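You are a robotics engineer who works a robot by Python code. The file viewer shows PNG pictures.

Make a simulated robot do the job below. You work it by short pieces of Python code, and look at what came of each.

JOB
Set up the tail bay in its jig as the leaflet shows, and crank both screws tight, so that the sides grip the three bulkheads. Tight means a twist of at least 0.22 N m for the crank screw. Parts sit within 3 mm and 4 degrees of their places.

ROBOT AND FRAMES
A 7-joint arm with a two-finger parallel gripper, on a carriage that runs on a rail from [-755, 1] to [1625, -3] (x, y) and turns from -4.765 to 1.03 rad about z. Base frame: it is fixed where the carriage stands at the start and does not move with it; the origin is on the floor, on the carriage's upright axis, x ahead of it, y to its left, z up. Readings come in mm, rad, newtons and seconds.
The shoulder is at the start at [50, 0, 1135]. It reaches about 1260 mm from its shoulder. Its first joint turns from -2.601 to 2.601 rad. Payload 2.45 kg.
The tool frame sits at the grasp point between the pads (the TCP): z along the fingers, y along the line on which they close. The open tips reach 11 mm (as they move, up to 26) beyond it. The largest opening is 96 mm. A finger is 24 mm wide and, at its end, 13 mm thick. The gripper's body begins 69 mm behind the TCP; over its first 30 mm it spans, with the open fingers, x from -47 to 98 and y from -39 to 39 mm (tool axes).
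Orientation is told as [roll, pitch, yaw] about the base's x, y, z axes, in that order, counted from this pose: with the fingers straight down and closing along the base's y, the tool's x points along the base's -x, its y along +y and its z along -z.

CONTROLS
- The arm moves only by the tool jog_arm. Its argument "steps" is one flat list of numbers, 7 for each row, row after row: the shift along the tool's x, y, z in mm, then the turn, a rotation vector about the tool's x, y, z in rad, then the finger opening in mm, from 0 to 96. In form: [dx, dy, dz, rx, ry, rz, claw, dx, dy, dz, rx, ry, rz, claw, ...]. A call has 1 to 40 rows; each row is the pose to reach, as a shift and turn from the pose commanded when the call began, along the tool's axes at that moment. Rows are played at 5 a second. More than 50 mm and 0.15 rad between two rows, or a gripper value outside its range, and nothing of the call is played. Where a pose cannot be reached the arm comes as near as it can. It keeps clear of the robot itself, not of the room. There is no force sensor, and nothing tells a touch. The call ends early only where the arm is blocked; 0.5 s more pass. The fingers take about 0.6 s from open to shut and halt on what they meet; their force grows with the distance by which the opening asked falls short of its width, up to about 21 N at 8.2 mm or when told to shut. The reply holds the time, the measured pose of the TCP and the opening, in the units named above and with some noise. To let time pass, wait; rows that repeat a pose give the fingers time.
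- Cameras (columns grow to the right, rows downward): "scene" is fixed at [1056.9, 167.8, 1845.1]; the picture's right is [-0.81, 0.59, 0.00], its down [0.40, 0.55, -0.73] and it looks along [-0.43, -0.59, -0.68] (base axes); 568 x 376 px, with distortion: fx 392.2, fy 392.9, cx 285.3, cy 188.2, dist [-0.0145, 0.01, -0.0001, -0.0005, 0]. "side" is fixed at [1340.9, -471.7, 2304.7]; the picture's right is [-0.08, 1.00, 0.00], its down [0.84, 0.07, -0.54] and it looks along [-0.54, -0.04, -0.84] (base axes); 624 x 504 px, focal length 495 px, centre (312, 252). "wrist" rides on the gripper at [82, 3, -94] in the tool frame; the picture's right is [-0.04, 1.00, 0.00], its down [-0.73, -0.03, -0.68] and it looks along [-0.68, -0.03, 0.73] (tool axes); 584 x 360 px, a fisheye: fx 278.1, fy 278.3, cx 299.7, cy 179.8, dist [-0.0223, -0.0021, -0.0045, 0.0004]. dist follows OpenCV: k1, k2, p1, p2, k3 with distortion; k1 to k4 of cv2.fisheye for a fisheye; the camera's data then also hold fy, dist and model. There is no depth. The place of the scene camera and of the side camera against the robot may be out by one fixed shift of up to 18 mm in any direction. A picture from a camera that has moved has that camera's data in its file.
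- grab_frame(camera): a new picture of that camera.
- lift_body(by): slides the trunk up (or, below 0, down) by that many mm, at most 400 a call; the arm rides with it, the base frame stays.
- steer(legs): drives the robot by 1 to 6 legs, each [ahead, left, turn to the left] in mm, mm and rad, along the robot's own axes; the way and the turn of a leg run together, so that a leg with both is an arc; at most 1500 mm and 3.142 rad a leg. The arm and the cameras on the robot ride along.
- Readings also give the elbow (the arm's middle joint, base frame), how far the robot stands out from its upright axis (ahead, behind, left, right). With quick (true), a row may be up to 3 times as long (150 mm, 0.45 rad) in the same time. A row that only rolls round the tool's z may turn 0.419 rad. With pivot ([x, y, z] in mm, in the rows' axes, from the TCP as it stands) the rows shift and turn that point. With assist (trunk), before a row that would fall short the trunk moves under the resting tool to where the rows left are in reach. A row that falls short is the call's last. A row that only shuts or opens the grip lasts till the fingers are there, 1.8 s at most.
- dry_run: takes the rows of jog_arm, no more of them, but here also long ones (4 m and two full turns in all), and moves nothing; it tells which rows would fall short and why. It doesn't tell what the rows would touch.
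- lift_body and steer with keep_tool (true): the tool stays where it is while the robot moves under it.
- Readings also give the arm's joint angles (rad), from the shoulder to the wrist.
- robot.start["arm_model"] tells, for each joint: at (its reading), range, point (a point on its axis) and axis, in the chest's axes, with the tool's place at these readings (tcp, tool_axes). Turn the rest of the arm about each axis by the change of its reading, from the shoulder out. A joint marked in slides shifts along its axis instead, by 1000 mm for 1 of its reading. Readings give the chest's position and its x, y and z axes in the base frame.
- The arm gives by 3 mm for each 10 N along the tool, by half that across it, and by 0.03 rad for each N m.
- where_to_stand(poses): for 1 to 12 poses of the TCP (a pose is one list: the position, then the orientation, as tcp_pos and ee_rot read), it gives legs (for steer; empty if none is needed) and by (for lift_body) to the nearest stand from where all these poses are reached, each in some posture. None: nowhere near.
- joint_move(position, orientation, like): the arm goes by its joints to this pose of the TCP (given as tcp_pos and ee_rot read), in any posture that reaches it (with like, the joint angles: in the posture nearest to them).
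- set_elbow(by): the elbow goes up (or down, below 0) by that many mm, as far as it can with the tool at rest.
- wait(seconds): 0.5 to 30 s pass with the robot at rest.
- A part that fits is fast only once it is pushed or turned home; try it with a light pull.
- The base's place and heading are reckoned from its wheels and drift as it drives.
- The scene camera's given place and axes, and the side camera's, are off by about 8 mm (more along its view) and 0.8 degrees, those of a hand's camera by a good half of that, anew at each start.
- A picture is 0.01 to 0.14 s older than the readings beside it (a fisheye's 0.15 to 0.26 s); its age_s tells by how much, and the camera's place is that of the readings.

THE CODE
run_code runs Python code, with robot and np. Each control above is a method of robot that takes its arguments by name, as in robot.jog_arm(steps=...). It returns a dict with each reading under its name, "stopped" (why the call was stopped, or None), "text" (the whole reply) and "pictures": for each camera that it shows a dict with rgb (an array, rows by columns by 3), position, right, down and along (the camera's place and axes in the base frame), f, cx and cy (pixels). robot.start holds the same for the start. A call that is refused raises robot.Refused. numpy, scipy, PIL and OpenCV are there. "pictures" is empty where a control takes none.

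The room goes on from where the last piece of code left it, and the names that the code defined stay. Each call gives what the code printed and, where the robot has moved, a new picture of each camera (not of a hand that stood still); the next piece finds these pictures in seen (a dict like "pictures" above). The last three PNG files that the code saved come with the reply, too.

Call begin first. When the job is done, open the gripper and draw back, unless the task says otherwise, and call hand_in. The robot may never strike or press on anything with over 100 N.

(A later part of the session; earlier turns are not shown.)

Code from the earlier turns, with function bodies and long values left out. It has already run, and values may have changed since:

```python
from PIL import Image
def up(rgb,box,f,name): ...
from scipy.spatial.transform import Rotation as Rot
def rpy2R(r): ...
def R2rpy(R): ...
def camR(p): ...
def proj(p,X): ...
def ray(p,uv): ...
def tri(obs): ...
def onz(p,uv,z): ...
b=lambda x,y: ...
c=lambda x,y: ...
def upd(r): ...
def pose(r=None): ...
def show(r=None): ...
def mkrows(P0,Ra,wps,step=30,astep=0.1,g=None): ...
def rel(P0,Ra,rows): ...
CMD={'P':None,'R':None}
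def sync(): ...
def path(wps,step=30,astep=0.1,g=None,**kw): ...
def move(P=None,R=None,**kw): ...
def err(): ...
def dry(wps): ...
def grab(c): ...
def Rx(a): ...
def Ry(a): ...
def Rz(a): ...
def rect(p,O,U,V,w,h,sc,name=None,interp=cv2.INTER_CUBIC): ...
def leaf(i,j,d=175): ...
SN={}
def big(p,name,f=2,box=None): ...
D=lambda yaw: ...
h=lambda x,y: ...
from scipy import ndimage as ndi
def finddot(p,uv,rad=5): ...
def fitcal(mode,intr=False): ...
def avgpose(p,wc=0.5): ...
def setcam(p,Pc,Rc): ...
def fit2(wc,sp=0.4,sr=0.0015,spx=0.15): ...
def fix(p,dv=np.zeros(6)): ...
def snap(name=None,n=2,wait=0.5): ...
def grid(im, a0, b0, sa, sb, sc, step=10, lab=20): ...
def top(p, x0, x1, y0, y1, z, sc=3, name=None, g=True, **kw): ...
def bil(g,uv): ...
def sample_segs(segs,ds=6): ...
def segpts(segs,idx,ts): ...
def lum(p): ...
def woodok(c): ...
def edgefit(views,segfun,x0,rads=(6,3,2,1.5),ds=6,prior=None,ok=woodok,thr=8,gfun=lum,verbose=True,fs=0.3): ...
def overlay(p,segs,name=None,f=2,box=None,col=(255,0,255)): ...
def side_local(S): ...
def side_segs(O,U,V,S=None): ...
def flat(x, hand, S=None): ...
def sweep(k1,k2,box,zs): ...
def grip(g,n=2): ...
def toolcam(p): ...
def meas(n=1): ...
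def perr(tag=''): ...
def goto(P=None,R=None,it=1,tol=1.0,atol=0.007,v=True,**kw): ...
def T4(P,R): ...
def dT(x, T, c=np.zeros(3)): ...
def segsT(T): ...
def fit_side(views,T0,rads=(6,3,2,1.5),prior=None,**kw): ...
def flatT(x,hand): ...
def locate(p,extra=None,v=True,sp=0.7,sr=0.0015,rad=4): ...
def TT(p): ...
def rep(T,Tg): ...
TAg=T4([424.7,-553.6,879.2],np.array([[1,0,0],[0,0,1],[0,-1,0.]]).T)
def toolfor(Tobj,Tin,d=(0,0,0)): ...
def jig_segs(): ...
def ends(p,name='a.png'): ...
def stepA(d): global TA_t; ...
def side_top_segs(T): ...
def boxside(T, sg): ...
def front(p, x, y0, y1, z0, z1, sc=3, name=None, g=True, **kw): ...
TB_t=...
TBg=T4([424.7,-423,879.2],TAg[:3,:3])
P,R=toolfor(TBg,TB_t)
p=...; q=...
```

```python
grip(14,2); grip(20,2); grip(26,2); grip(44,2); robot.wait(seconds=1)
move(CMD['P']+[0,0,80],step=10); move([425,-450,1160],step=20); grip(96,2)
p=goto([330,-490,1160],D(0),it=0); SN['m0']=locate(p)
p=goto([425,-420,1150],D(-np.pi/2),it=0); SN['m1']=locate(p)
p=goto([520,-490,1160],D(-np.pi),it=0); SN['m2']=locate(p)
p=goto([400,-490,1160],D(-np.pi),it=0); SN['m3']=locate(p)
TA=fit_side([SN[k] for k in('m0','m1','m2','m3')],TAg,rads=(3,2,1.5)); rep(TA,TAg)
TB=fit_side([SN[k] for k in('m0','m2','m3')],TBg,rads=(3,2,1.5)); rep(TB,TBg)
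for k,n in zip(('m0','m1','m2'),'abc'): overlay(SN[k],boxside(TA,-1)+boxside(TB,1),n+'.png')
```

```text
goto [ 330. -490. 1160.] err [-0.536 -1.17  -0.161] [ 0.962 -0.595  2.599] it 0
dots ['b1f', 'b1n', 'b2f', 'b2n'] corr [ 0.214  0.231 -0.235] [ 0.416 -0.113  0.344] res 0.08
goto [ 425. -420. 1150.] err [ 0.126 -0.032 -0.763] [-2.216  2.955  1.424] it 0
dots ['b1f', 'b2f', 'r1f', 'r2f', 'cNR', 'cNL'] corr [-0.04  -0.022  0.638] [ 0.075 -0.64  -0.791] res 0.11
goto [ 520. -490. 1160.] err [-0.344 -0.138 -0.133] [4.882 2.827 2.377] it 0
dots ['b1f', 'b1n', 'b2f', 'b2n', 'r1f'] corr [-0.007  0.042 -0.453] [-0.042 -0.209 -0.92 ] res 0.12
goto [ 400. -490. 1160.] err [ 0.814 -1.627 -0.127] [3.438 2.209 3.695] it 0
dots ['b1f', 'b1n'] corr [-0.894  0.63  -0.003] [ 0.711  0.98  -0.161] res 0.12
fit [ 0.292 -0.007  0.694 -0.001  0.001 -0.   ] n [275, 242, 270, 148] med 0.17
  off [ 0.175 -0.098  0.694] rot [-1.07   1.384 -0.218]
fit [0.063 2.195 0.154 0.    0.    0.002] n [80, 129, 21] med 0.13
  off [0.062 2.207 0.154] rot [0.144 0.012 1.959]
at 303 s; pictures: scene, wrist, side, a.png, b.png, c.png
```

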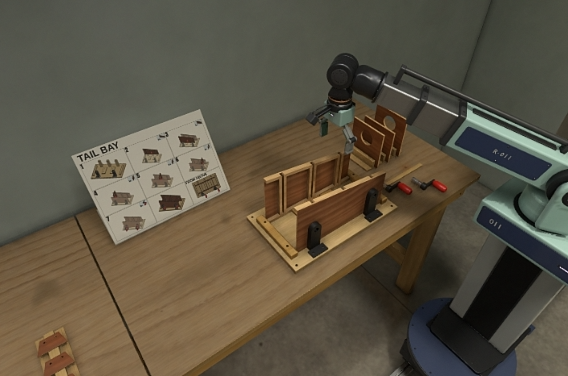

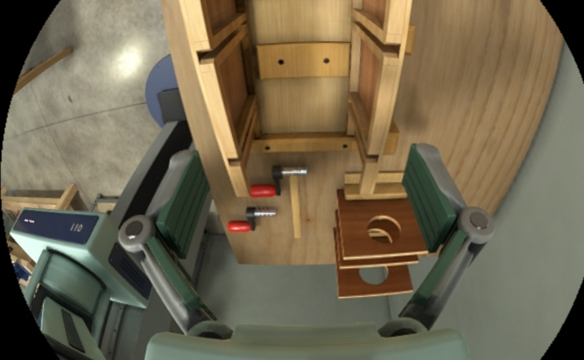

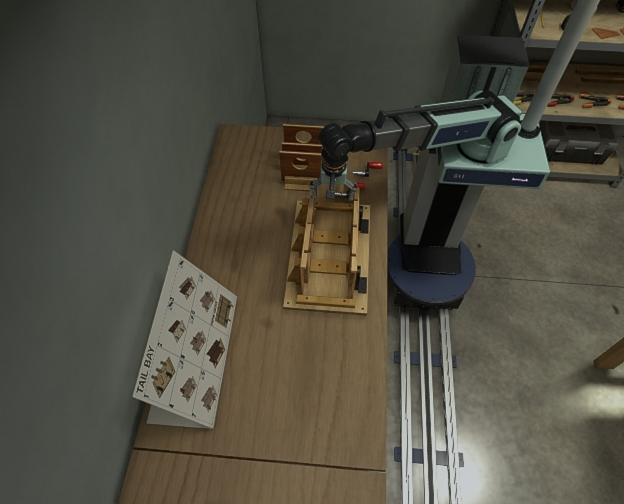

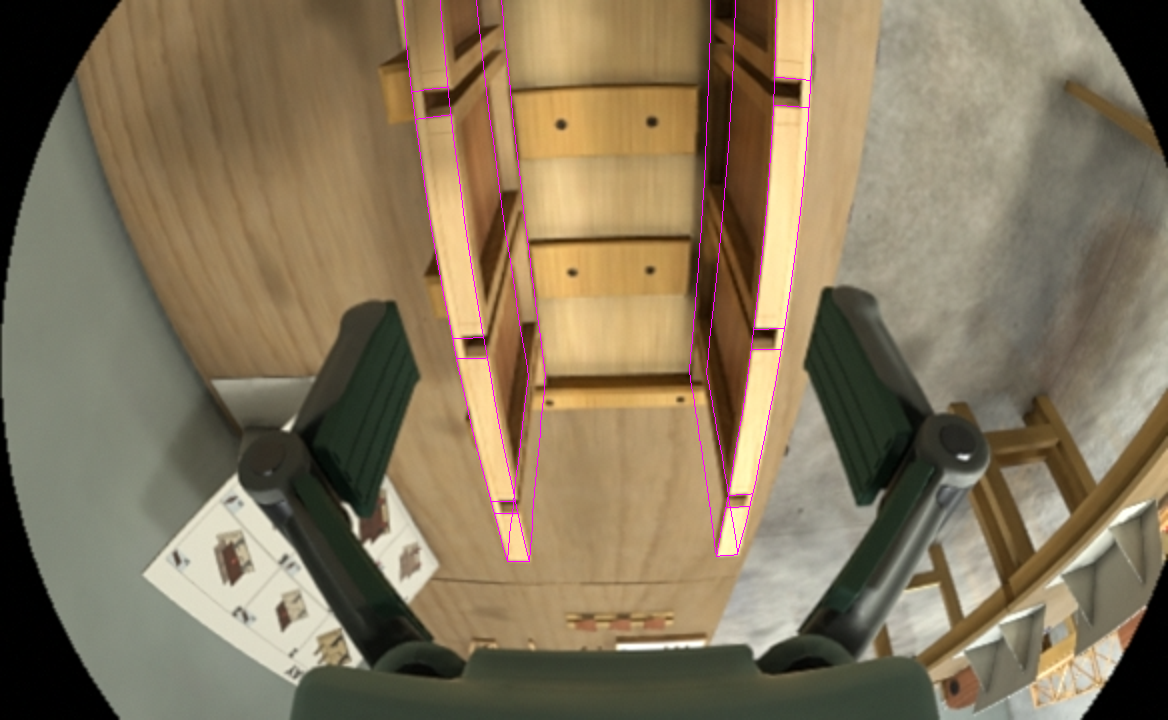

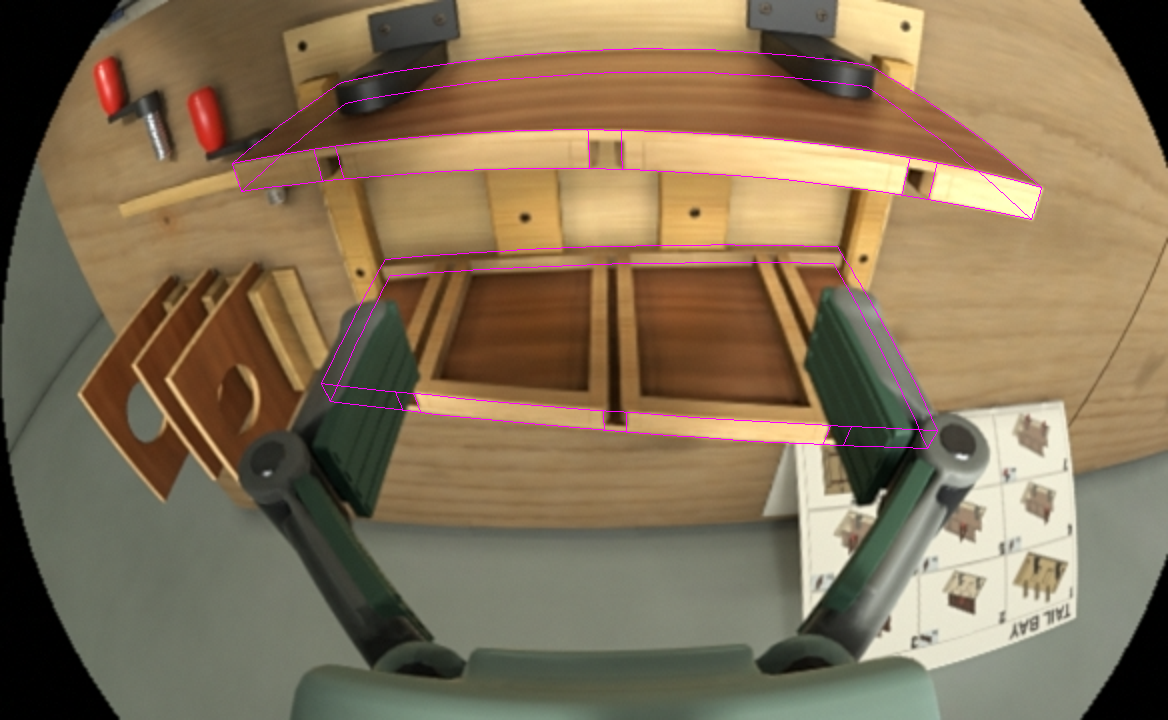

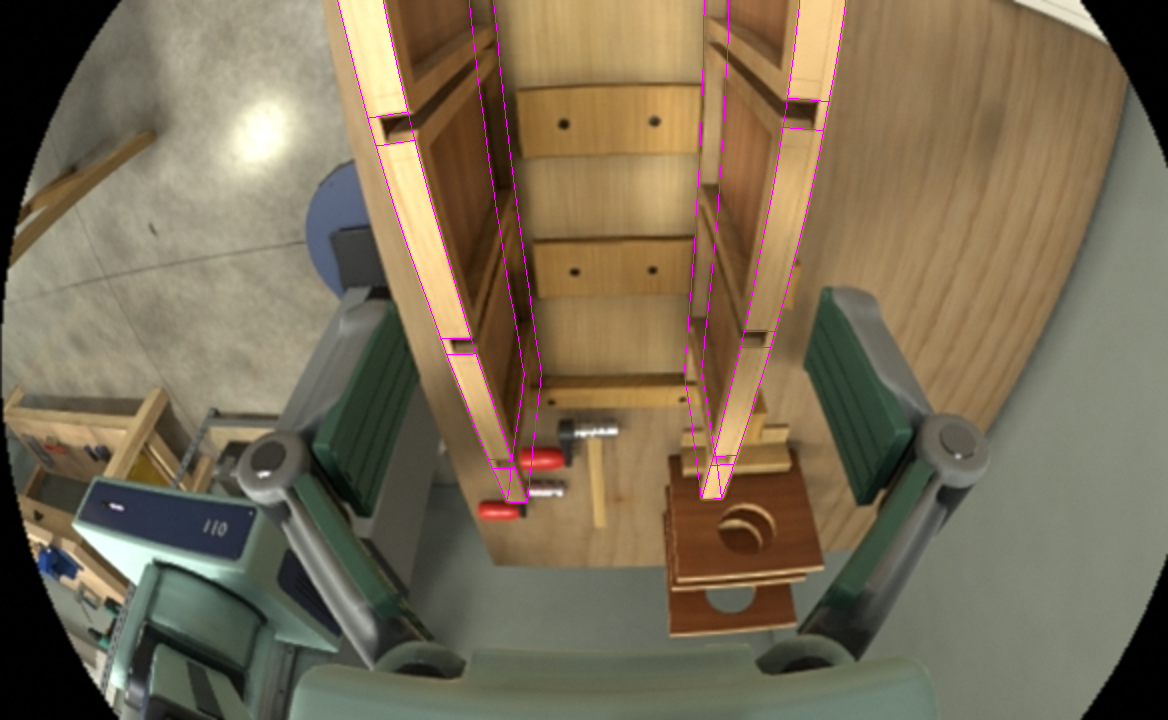

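```python
move([300,-600,1160],D(-np.pi)); p=goto([200,-618,1110],D(-np.pi),it=0); SN['n0']=p; show()
p=goto([90,-618,1130],D(-np.pi),it=0); SN['n1']=p
p=goto([50,-560,1130],D(-np.pi/2),it=0); SN['n2']=p; show()
p=goto([-8,-590,1100],D(-np.pi/2),it=0); SN['n3']=p
p=goto([-60,-618,1130],D(0),it=0); SN['n4']=p; show()
big(SN['n0'],'a.png'); big(SN['n2'],'b.png'); big(SN['n4'],'c.png')
```

```text
goto [ 200. -618. 1110.] err [ 1.982  0.137 -0.973] [2.921 2.297 2.868] it 0
t 306.2 tcp [200.5, -616.9, 1109.1] rot [-0.003, -0.003, -3.139] w 96.0 q [1.372, 1.758, 0.091, 0.093, -0.002, -1.763, 1.77] base [25.0, -1.0, 0.004] chest z 1205.8 stop None
goto [  90. -618. 1130.] err [-0.795 -1.835  0.738] [3.969 3.101 2.028] it 0
goto [  50. -560. 1130.] err [-0.931 -0.575 -1.283] [-0.231  3.091 -2.524] it 0
t 312.2 tcp [48.0, -561.0, 1127.7] rot [-0.003, -0.003, -1.574] w 96.0 q [1.62, 1.813, 0.059, 0.059, -0.003, -1.813, -0.045] base [25.0, -1.0, 0.004] chest z 1205.8 stop None
goto [  -8. -590. 1100.] err [-1.81  -0.238  1.204] [-0.956  4.032 -2.53 ] it 0
goto [ -60. -618. 1130.] err [-0.216 -0.319 -0.833] [ 0.266 -4.022  0.347] it 0
t 318.2 tcp [-60.4, -617.9, 1129.2] rot [0.001, -0.004, 0.001] w 96.0 q [1.791, 1.787, 0.094, 0.094, 0.003, -1.789, -1.787] base [25.0, -1.0, 0.004] chest z 1205.8 stop None
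at 318 s; pictures: scene, wrist, side, a.png, b.png, c.png
```

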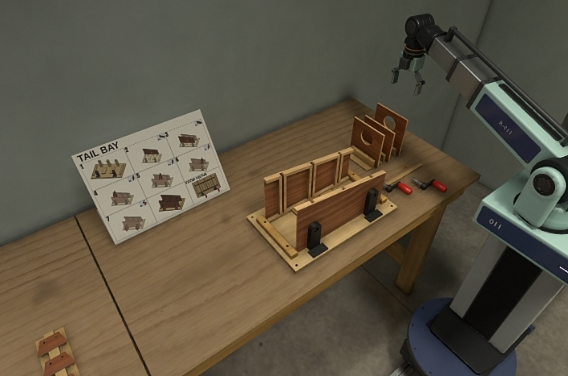

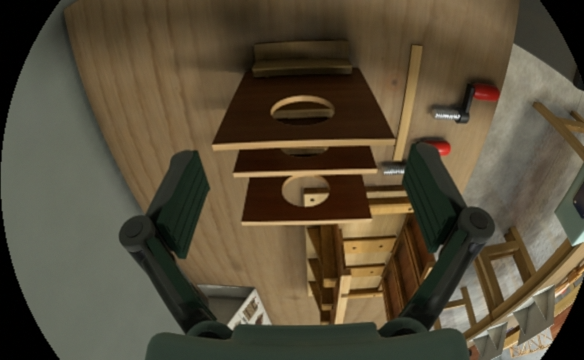

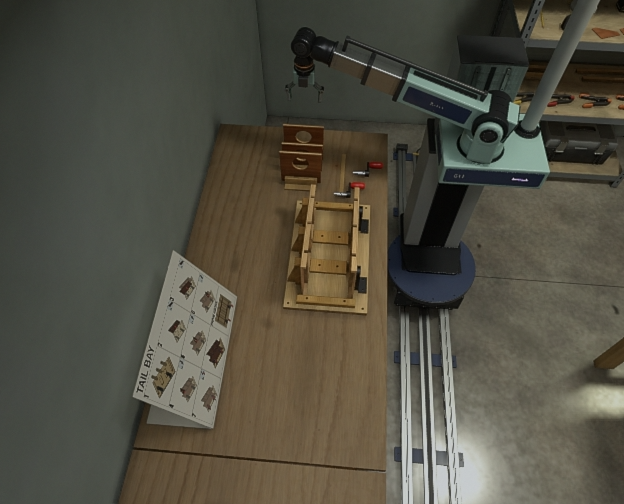

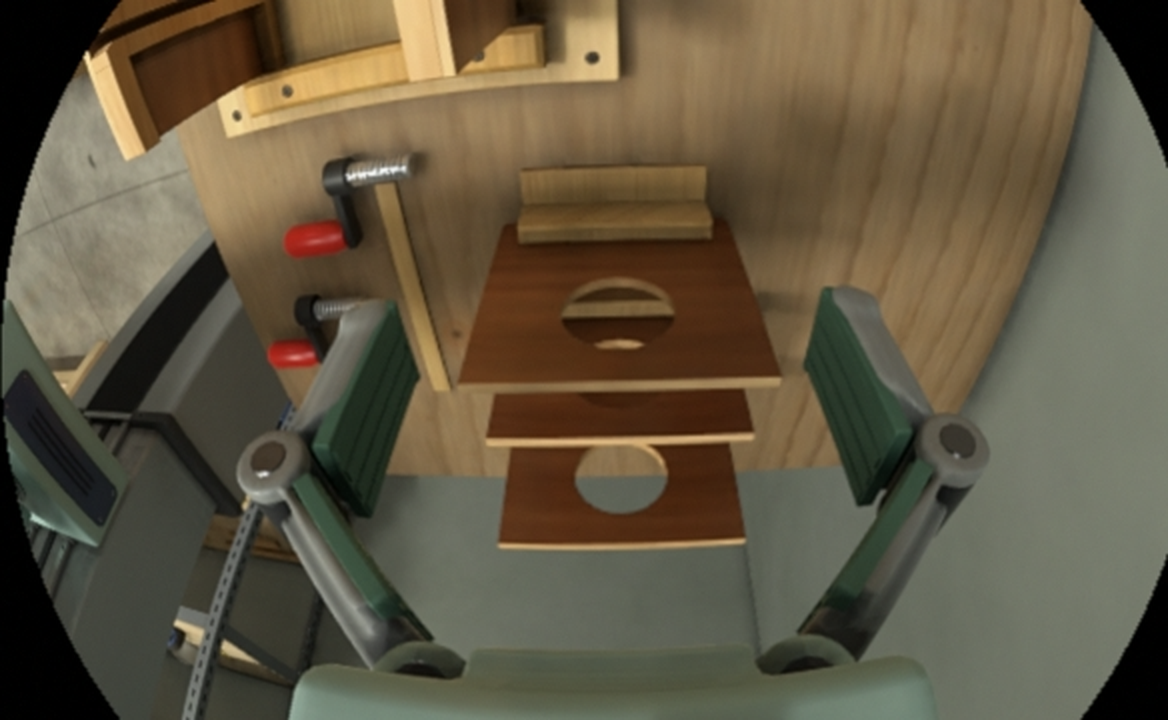

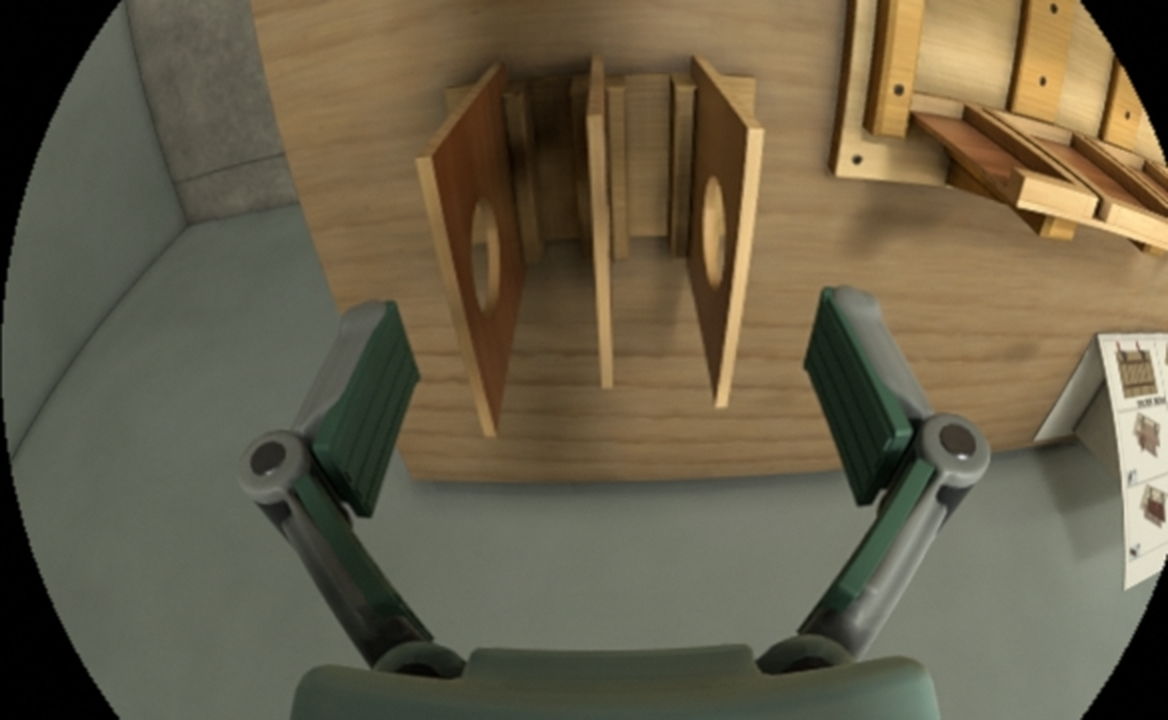

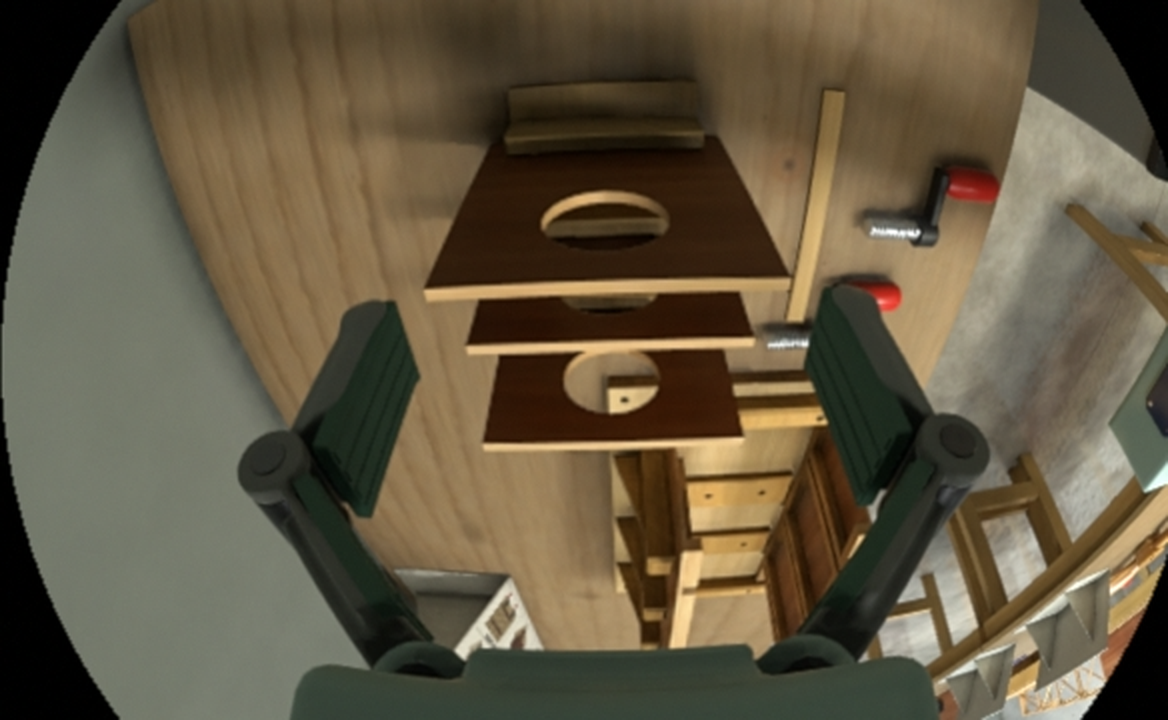

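```python
def bhT(x): return T4(x[:3],Rz(x[3])@Ry(x[4]))   # origin: middle of the top face; x: thickness, y: width, z: up
def bh_top(T,W,t):
    M=lambda a,b,c:T[:3,3]+T[:3,:3]@[a,b,c]; N=lambda a,b,c:T[:3,:3]@[a,b,c]
    S=[]
    for s_ in(-1,1):
        S.append((M(s_*t/2,-W/2+3,0),M(s_*t/2,W/2-3,0),N(s_,0,0)))
        for i in range(3): S.append((M(-t/4,s_*W/2,0),M(t/4,s_*W/2,0),N(0,s_,0)))
    return S
def bh_near(T,W,t,H=120,sg=1):
    M=lambda a,b,c:T[:3,3]+T[:3,:3]@[a,b,c]; N=lambda a,b,c:T[:3,:3]@[a,b,c]
    return [(M(s_*t/2,sg*W/2,-3),M(s_*t/2,sg*W/2,-H),N(s_,0,0)) for s_ in(-1,1)]
def bh_box(T,W,t,H):
    M=lambda a,b,c:T[:3,3]+T[:3,:3]@[a,b,c]; S=[]
    for a in(-t/2,t/2): S+=[(M(a,-W/2,0),M(a,W/2,0)),(M(a,-W/2,-H),M(a,W/2,-H)),(M(a,-W/2,0),M(a,-W/2,-H)),(M(a,W/2,0),M(a,W/2,-H))]
    return S
ini={'mid':tri([(SN['n0'],h(620,384)),(SN['n4'],h(612,445))]),'short':tri([(SN['n0'],h(620,441)),(SN['n4'],h(610,347))]),'tall':tri([(SN['n0'],h(622,546)),(SN['n4'],h(607,291))])}
print(ini)
BH={}
vs=[SN[k] for k in('n0','n1','n2','n3','n4')]
for k,v in ini.items():
    x=edgefit(vs,lambda x:bh_top(bhT([*x[:4],0]),x[4],x[5]),[*v[0],0,150,5],rads=(3,2,1.5),ds=4)
    BH[k]=x
for k,n in zip(('n0','n2','n3'),'abc'): overlay(SN[k],sum([bh_box(bhT([*x[:4],0]),x[4],x[5],x[2]-872) for x in BH.values()],[]),n+'.png',3,(150,0,450,300))
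```

```text
{'mid': (array([ 105.691, -620.556, 1021.161]), [0.3, 0.3]), 'short': (array([  45.574, -620.094, 1005.486]), [0.4, 0.4]), 'tall': (array([ -13.656, -620.152, 1039.187]), [0.4, 0.7])}
fit [ 104.686 -620.142 1021.783   -0.002  150.401    6.281] n [81, 84, 84, 48, 80] med 0.28
fit [  44.924 -620.011 1005.209   -0.     150.432    6.63 ] n [84, 71, 84, 84, 82] med 0.31
fit [ -15.186 -619.896 1038.496   -0.002  150.007    6.218] n [59, 84, 62, 68, 81] med 0.23
at 318 s; pictures: a.png, b.png, c.png
```

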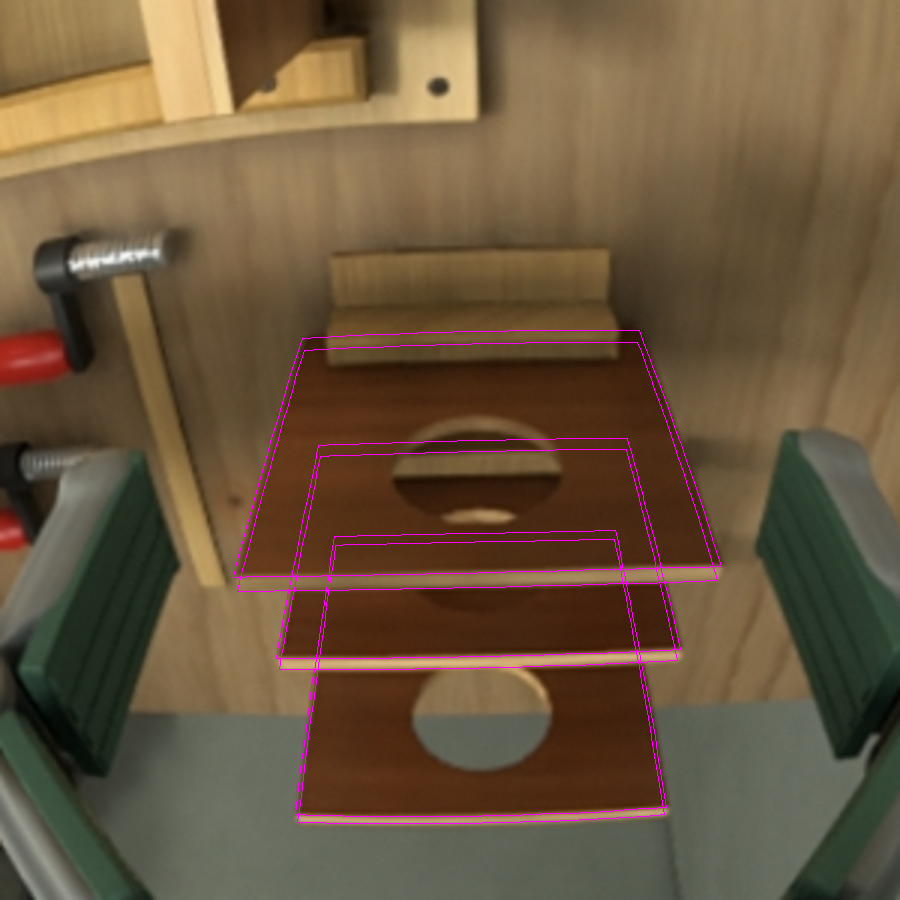

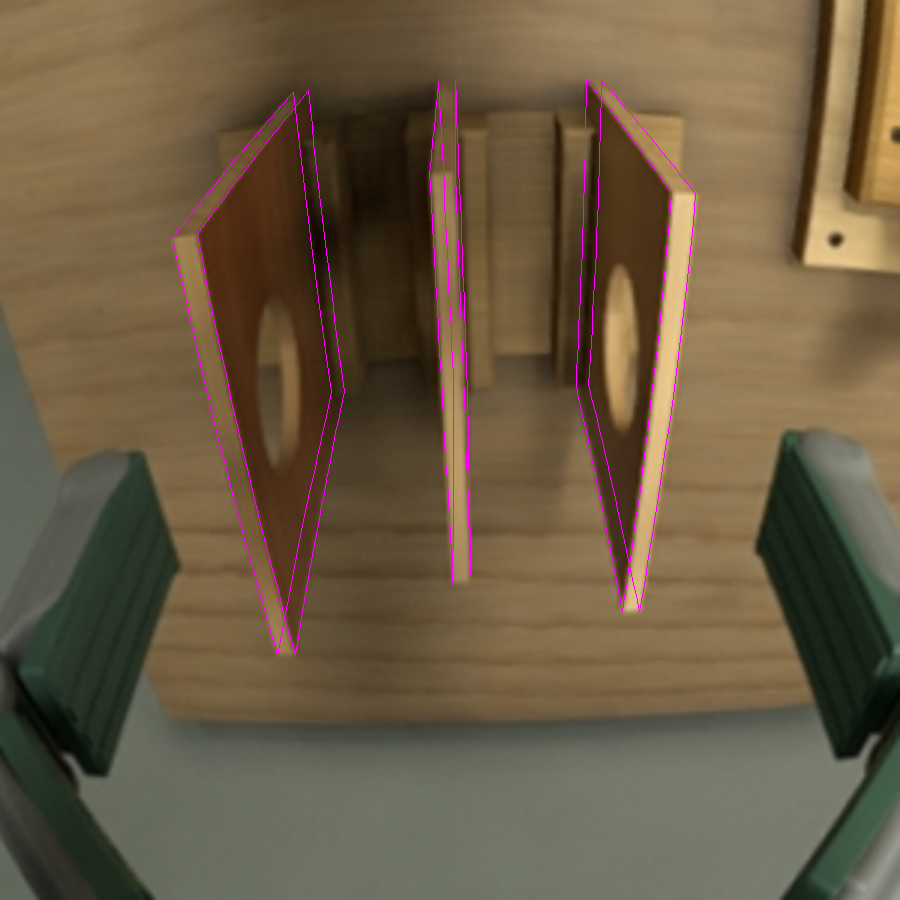

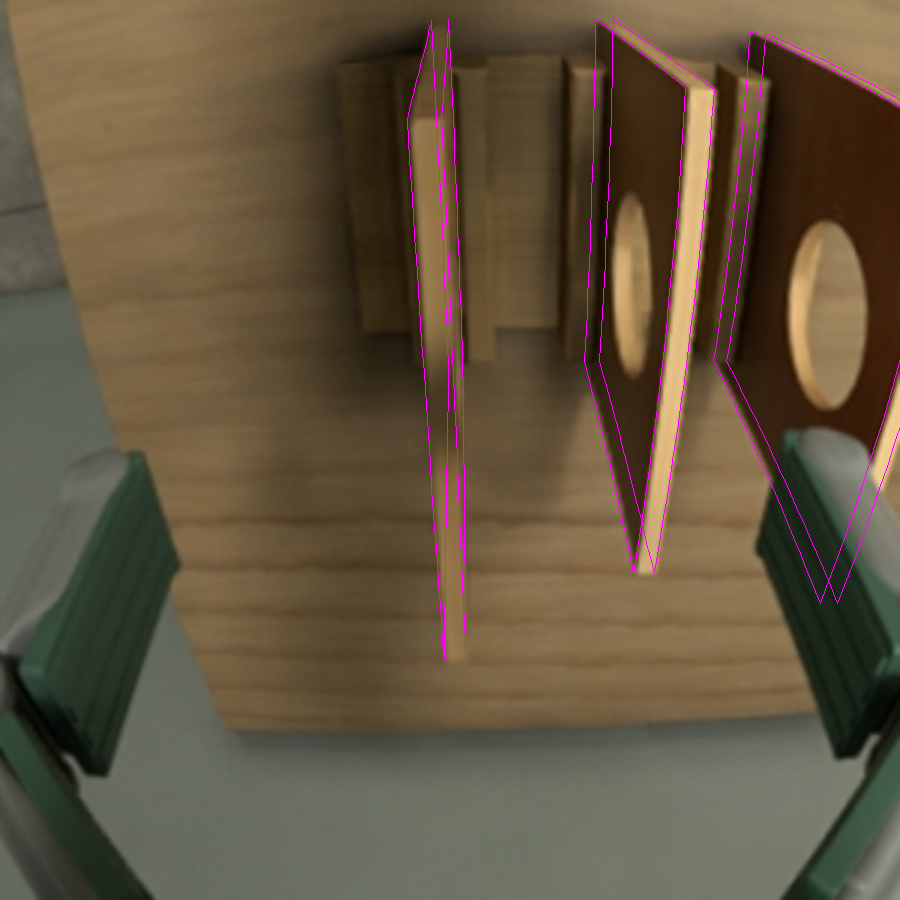

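```python
HB={'tall':169.7,'mid':153.,'short':136.3}
def pick_bh(k):
    x=BH[k]; G=np.array([x[0],x[1],x[2]+3.]); R=D(-np.pi/2)
    grip(28,2)
    p=goto(G+[0,0,45],R,atol=0.005)
    xx=edgefit([p],lambda y:bh_top(bhT([y[0],x[1],x[2],y[1],0]),150.3,6.3),[x[0],0],rads=(3,2,1.5),ds=4,ok=None)
    G[0]=xx[0]
    p=goto(G,R,step=8,tol=0.7,atol=0.005)
    grip(12,2); grip(0,5); p=perr('closed'); print('w',p['w'])
    Tin=np.linalg.inv(TT(p))@bhT([G[0],x[1],x[2],0,0]); print(Tin)
    move(CMD['P']+[0,0,45],step=6); p2=perr('lift'); print('w',p2['w'])
    return Tin,p,p2
move([-15,-620,1130],D(-np.pi/2),astep=0.12)
Tin,p,p2=pick_bh('tall')
Image.fromarray(np.hstack([overlay(toolcam(a),bh_box(Tin,150,6,HB['tall']),None,3,(220,0,380,340)) for a in(p,p2)])).save('a.png')
```

```text
goto [ -15.186 -619.896 1086.496] err [ 0.84   0.676 -0.212] [4.714 1.877 0.517] it 0
fit [-15.481   0.001] n [53] med 0.15
goto [ -15.481 -619.896 1041.496] err [-2.152  1.194 -0.658] [5.006 1.723 1.442] it 1
closed [-2.099  1.233 -0.655] [5.079 1.585 1.092] [1.721, 1.653, 0.084, 0.086, -0.002, -1.656, -0.148]
w 5.9
[[-0.001  1.     0.005 -1.247]
 [ 1.     0.001 -0.002  2.101]
 [-0.002  0.005 -1.     2.336]
 [ 0.     0.     0.     1.   ]]
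lift [ 0.593  0.584 -1.03 ] [4.953 1.632 1.814] [1.719, 1.723, 0.087, 0.087, -0.002, -1.726, -0.147]
w 5.9
at 333 s; pictures: scene, wrist, side, a.png
```

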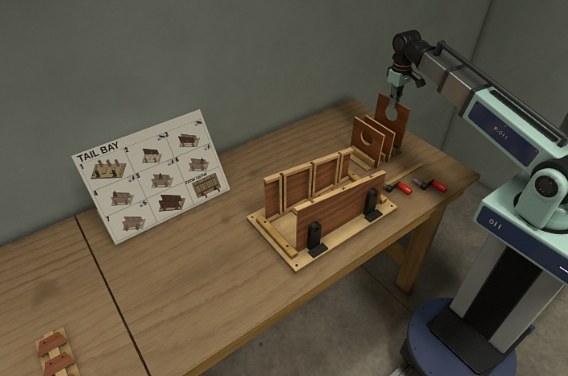

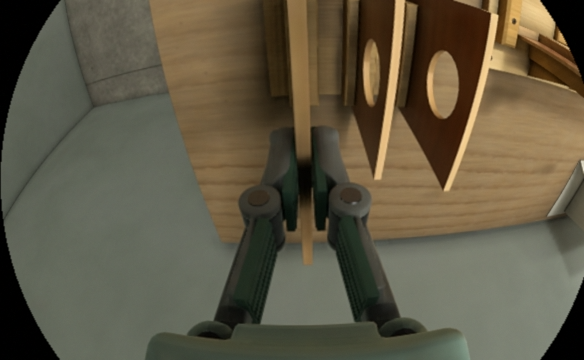

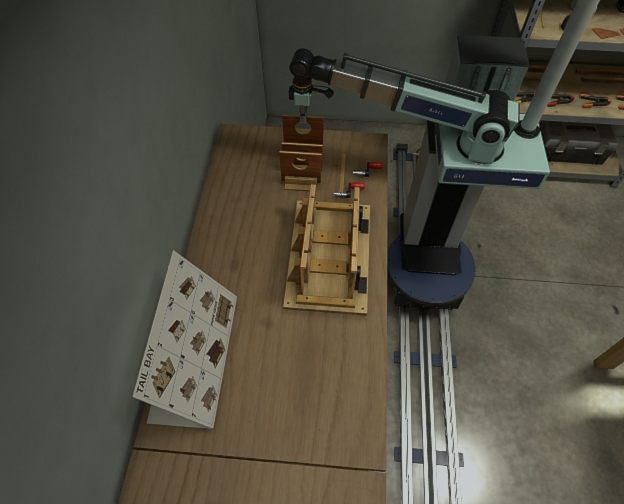

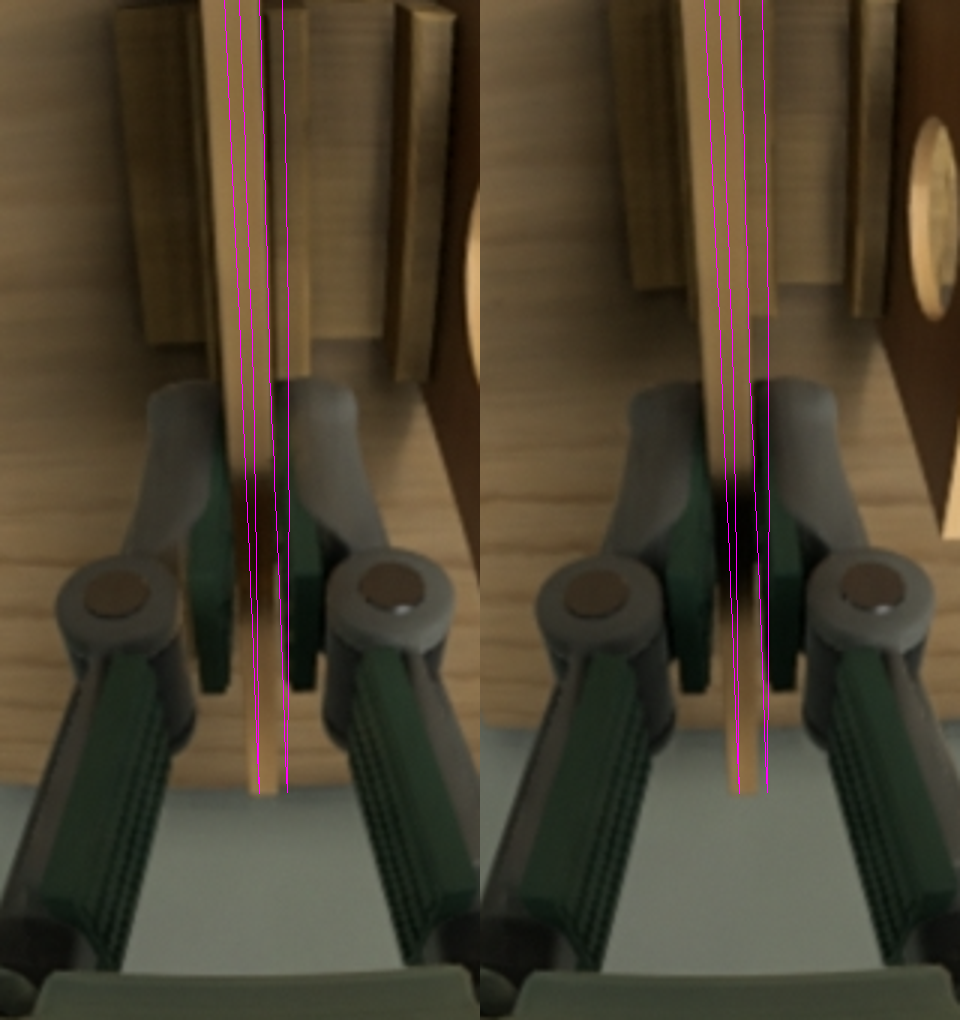

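```python
def goto(P=None,R=None,it=1,tol=1.2,atol=0.007,v=True,loc=False,**kw):
    P=CMD['P'].copy() if P is None else np.array(P,float); R=CMD['R'].copy() if R is None else R
    move(P,R,**kw)
    for i in range(it+1):
        p=snap(n=1)
        if loc: p=locate(p,v=False)
        e=p['Pt']-P; a=Rot.from_matrix(p['Rt']@R.T).as_rotvec()
        if i==it or (np.abs(e).max()<tol and np.abs(a).max()<atol): break
        if np.linalg.norm(e)>15 or np.linalg.norm(a)>0.05: print('BIG ERROR'); break
        CMD['P']=P+(0.9 if loc else 0.65)*e
        if np.abs(a).max()>=atol: CMD['R']=Rot.from_rotvec(0.7*a).as_matrix()@R
        move(P,R)
    if v: print('goto',P,'err',e,a*1000,'it',i)
    return p
def inhand(Tin,p):
    T=Tin.copy(); 
    rv=Rot.from_matrix(T[:3,:3]@np.array([[0,1,0],[1,0,0],[0,0,-1.]]).T).as_rotvec()
    T[:3,:3]=Ry(rv[1])@np.array([[0,1,0],[1,0,0],[0,0,-1.]]); T[1,3]=0
    x=edgefit([toolcam(p)],lambda y:[s_ for s_ in bh_top(dT([0,y[0],0,0,0,y[1]],T),150.3,y[2])],[0,0,6.2],rads=(3,2,1.5),ds=3,ok=None,thr=5)
    return dT([0,x[0],0,0,0,x[1]],T)
Tin=inhand(Tin,p2); print(Tin)
def slotT(k):
    u={'tall':120,'mid':0,'short':-120}[k]
    return T4([424.8+u,-488.7,891.2+HB[k]],np.eye(3))
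def carry(k,Tin,via):
    Tg=slotT(k); P,R=toolfor(Tg,Tin); zt=P[2]+HB[k]+14
    c=CMD['P'].copy(); z1=max(zt,1055+HB[k])
    move([c[0],c[1],z1],step=15); path([([via,-620,z1],R),([P[0],P[1],z1],R)],step=22)
    p=goto([P[0],P[1],zt-2],R,step=8,loc=True,tol=0.6,atol=0.005,it=2); 
    q=locate(p); rep(TT(q)@Tin,Tg); T=TT(q)@Tin; print('bottom',T[:3,3]-T[:3,2]*HB[k])
    return p,P,R
p,P,R=carry('tall',Tin,380)
overlay(p,boxside(TA,-1)+boxside(TB,1)+bh_box(TT(p)@Tin,150,6,HB['tall']),'b.png')
up(grab('scene')['rgb'],(230,90,410,280),5,'a.png')
```

```text
fit [-0.114 -0.003  5.964] n [64] med 0.13
[[ 0.003  1.     0.005 -1.247]
 [ 1.    -0.003 -0.    -0.114]
 [ 0.     0.005 -1.     2.336]
 [ 0.     0.     0.     1.   ]]
goto [ 544.917 -487.465 1244.942] err [ 0.016  0.078 -0.567] [-0.695  0.871  3.2  ] it 1
dots ['b1f', 'b1n', 'b2f', 'b2n', 'r1f', 'r1n', 'r2f', 'cFL'] corr [ 0.043 -0.04   0.067] [ 0.084  0.042 -0.198] res 0.11
  off [  0.061   0.037 181.2  ] rot [-0.61   0.913  3.002]
bottom [ 544.709 -488.761 1072.396]
at 343 s; pictures: scene, wrist, side, b.png, a.png
```

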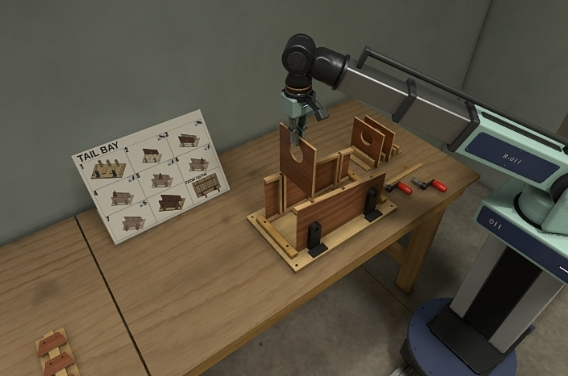

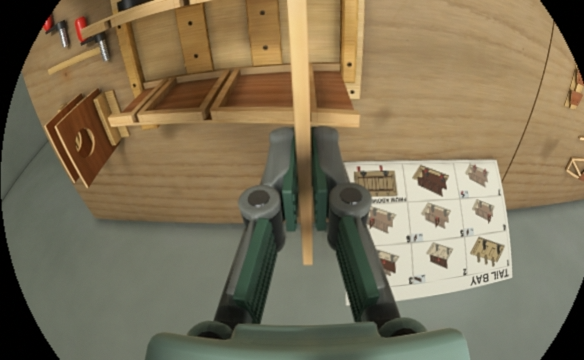

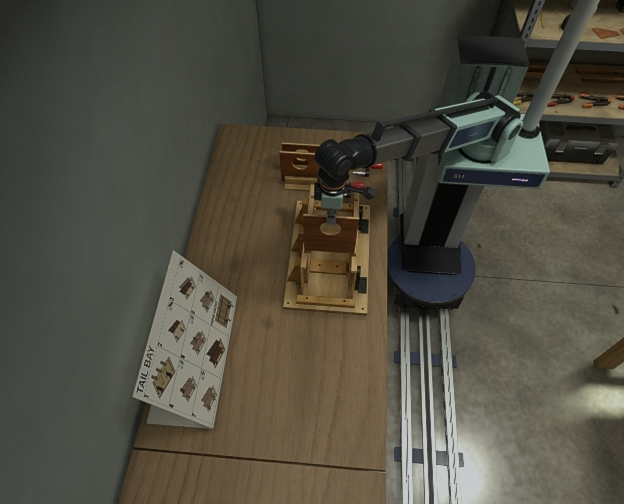

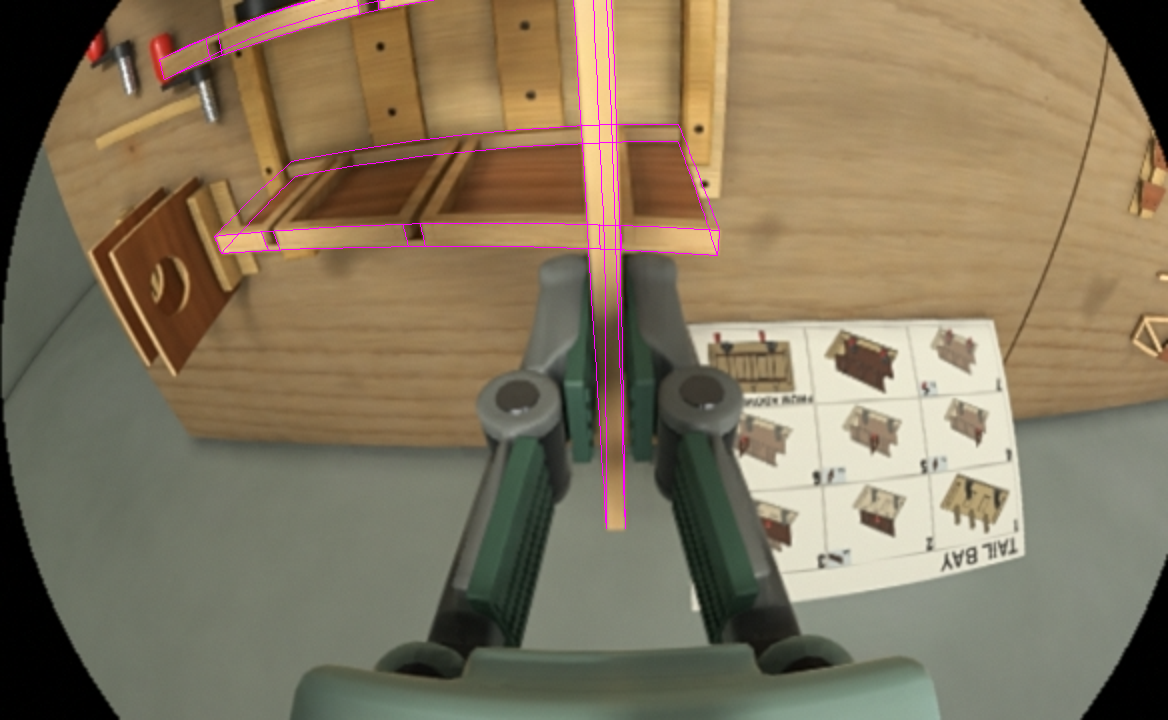

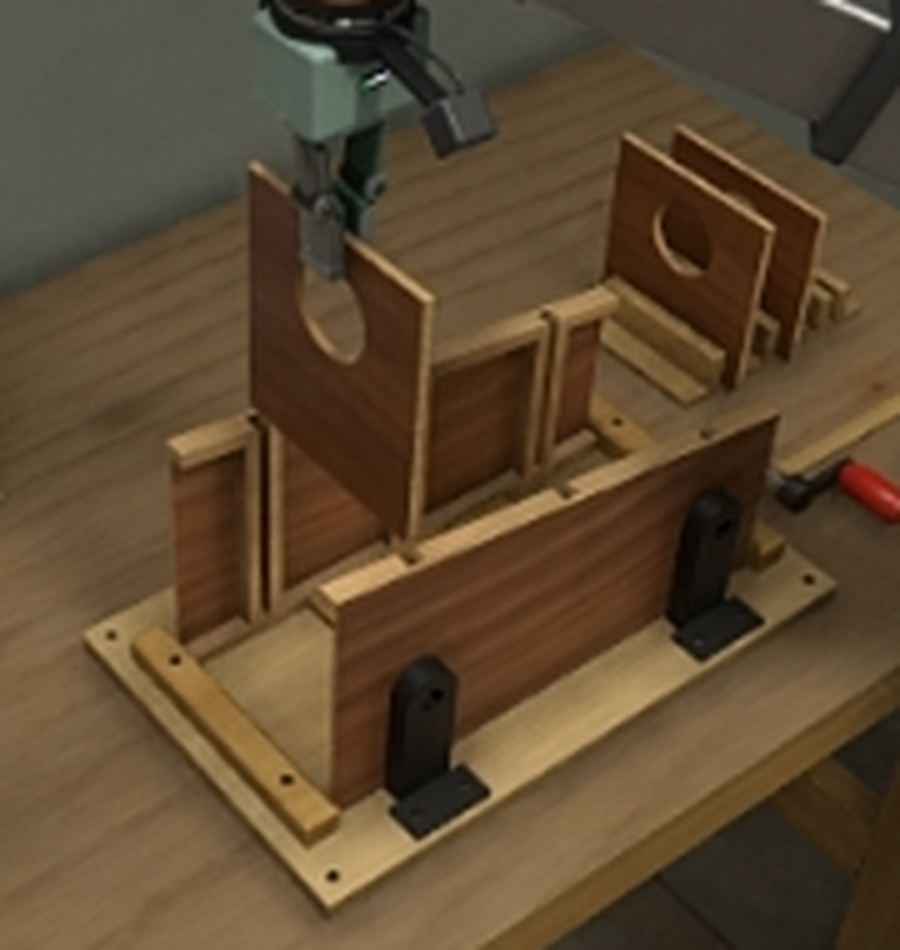

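```python
def farend(p,Tin):
    # image row of the far end of the top edge
    u=proj(toolcam(p),Tin[:3,3]+Tin[:3,:3]@[0,-75,0])[0]
    g=p['rgb'].astype(float); c=int(round(u[0])); r0=int(round(u[1]))
    col=(g[r0-12:r0+13,c-2:c+3,0]-g[r0-12:r0+13,c-2:c+3,2]).mean(1); d=-np.diff(ndi.gaussian_filter1d(col,1)); j=int(np.clip(d.argmax(),1,len(d)-2))
    return r0-12+j+.5+.5*(d[j-1]-d[j+1])/(d[j-1]-2*d[j]+d[j+1]-1e-9)-u[1]
def lower(k,Tin,P,R,hs,step=4):
    Tg=slotT(k); f0=None
    for dz in hs:
        move(P+[0,0,dz],R,step=step); p=locate(snap(n=1),v=False); T=TT(p)@Tin; f=farend(p,Tin); f0=f if f0 is None else f0
        e=p['Pt']-CMD['P']
        print(dz,'err',e,'rot',Rot.from_matrix(T[:3,:3]).as_rotvec()*1000,'far end px',round(f,2),'w',p['w'])
        if e[2]>1.8 or abs(f-f0)>2: print('HALT'); break
    return p
H_=HB['tall']
p=lower('tall',Tin,P,R,[H_+5,H_+1,H_-2,H_-5,H_-9,H_-14,H_-22],step=2)
up(grab('scene')['rgb'],(230,90,410,280),5,'a.png')
```

```text
174.7 err [ 0.356 -0.359 -0.747] rot [0.413 1.694 2.997] far end px 0.5 w 5.9
170.7 err [ 0.055 -0.371 -0.194] rot [0.404 0.804 3.209] far end px 0.5 w 5.9
167.7 err [ 0.551 -0.037  0.314] rot [-0.726  2.033  2.933] far end px 0.42 w 5.9
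164.7 err [ 0.36  -0.341 -0.219] rot [-0.211  2.7    2.581] far end px 0.52 w 5.9
160.7 err [ 0.308 -0.095 -0.115] rot [-0.917  1.952  2.792] far end px 0.53 w 5.9
155.7 err [ 0.333 -0.044  0.279] rot [-1.235  1.978  2.9  ] far end px 0.57 w 5.9
147.7 err [ 0.417 -0.513 -0.505] rot [-0.106  2.13   2.821] far end px 0.5 w 5.9
at 353 s; pictures: scene, wrist, side, a.png
```

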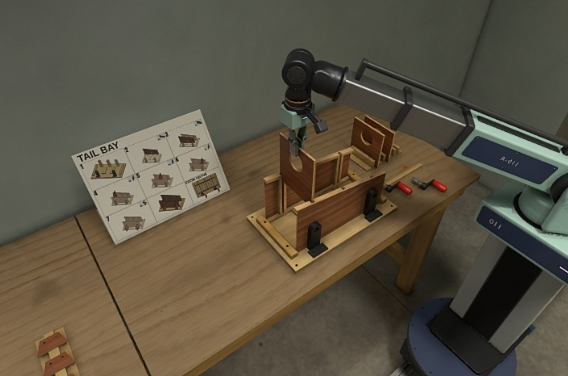

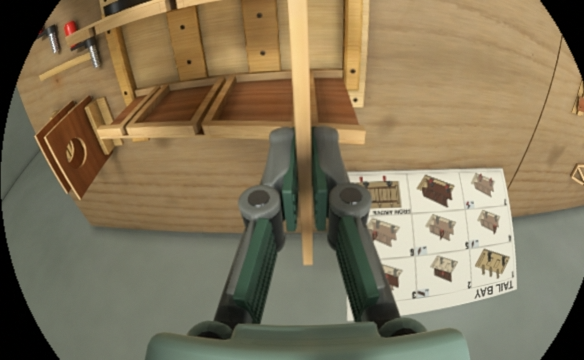

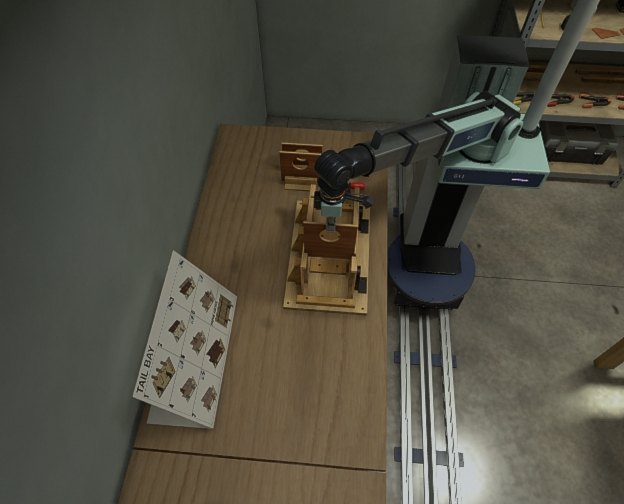

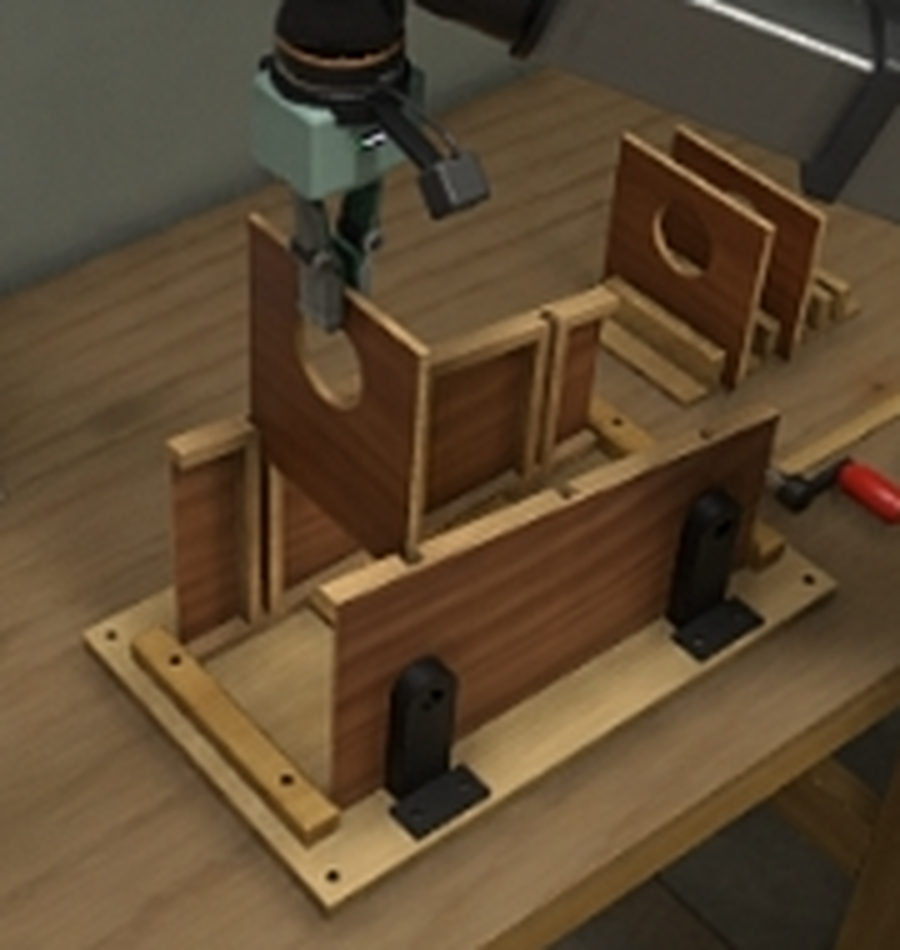

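```python
p=lower('tall',Tin,P,R,[130,110,90,70,50,30,15,6,2,0.5],step=4)
up(grab('scene')['rgb'],(230,90,410,280),5,'a.png')
```

```text
130 err [-0.082 -0.263 -0.926] rot [0.403 1.882 2.643] far end px 0.56 w 5.9
110 err [-0.103 -0.028  0.081] rot [-0.044  2.132  2.625] far end px 0.51 w 5.9
90 err [-0.06  -0.271 -0.462] rot [0.085 1.877 2.883] far end px 0.51 w 5.9
70 err [ 0.557 -0.667  0.376] rot [-0.562  2.01   2.763] far end px 0.53 w 5.9
50 err [ 0.514 -0.085 -0.048] rot [0.941 1.937 3.24 ] far end px 0.64 w 5.9
30 err [-0.209 -0.709  0.009] rot [0.232 1.797 3.421] far end px 7.1 w 5.9
HALT
at 364 s; pictures: scene, wrist, side, a.png
```

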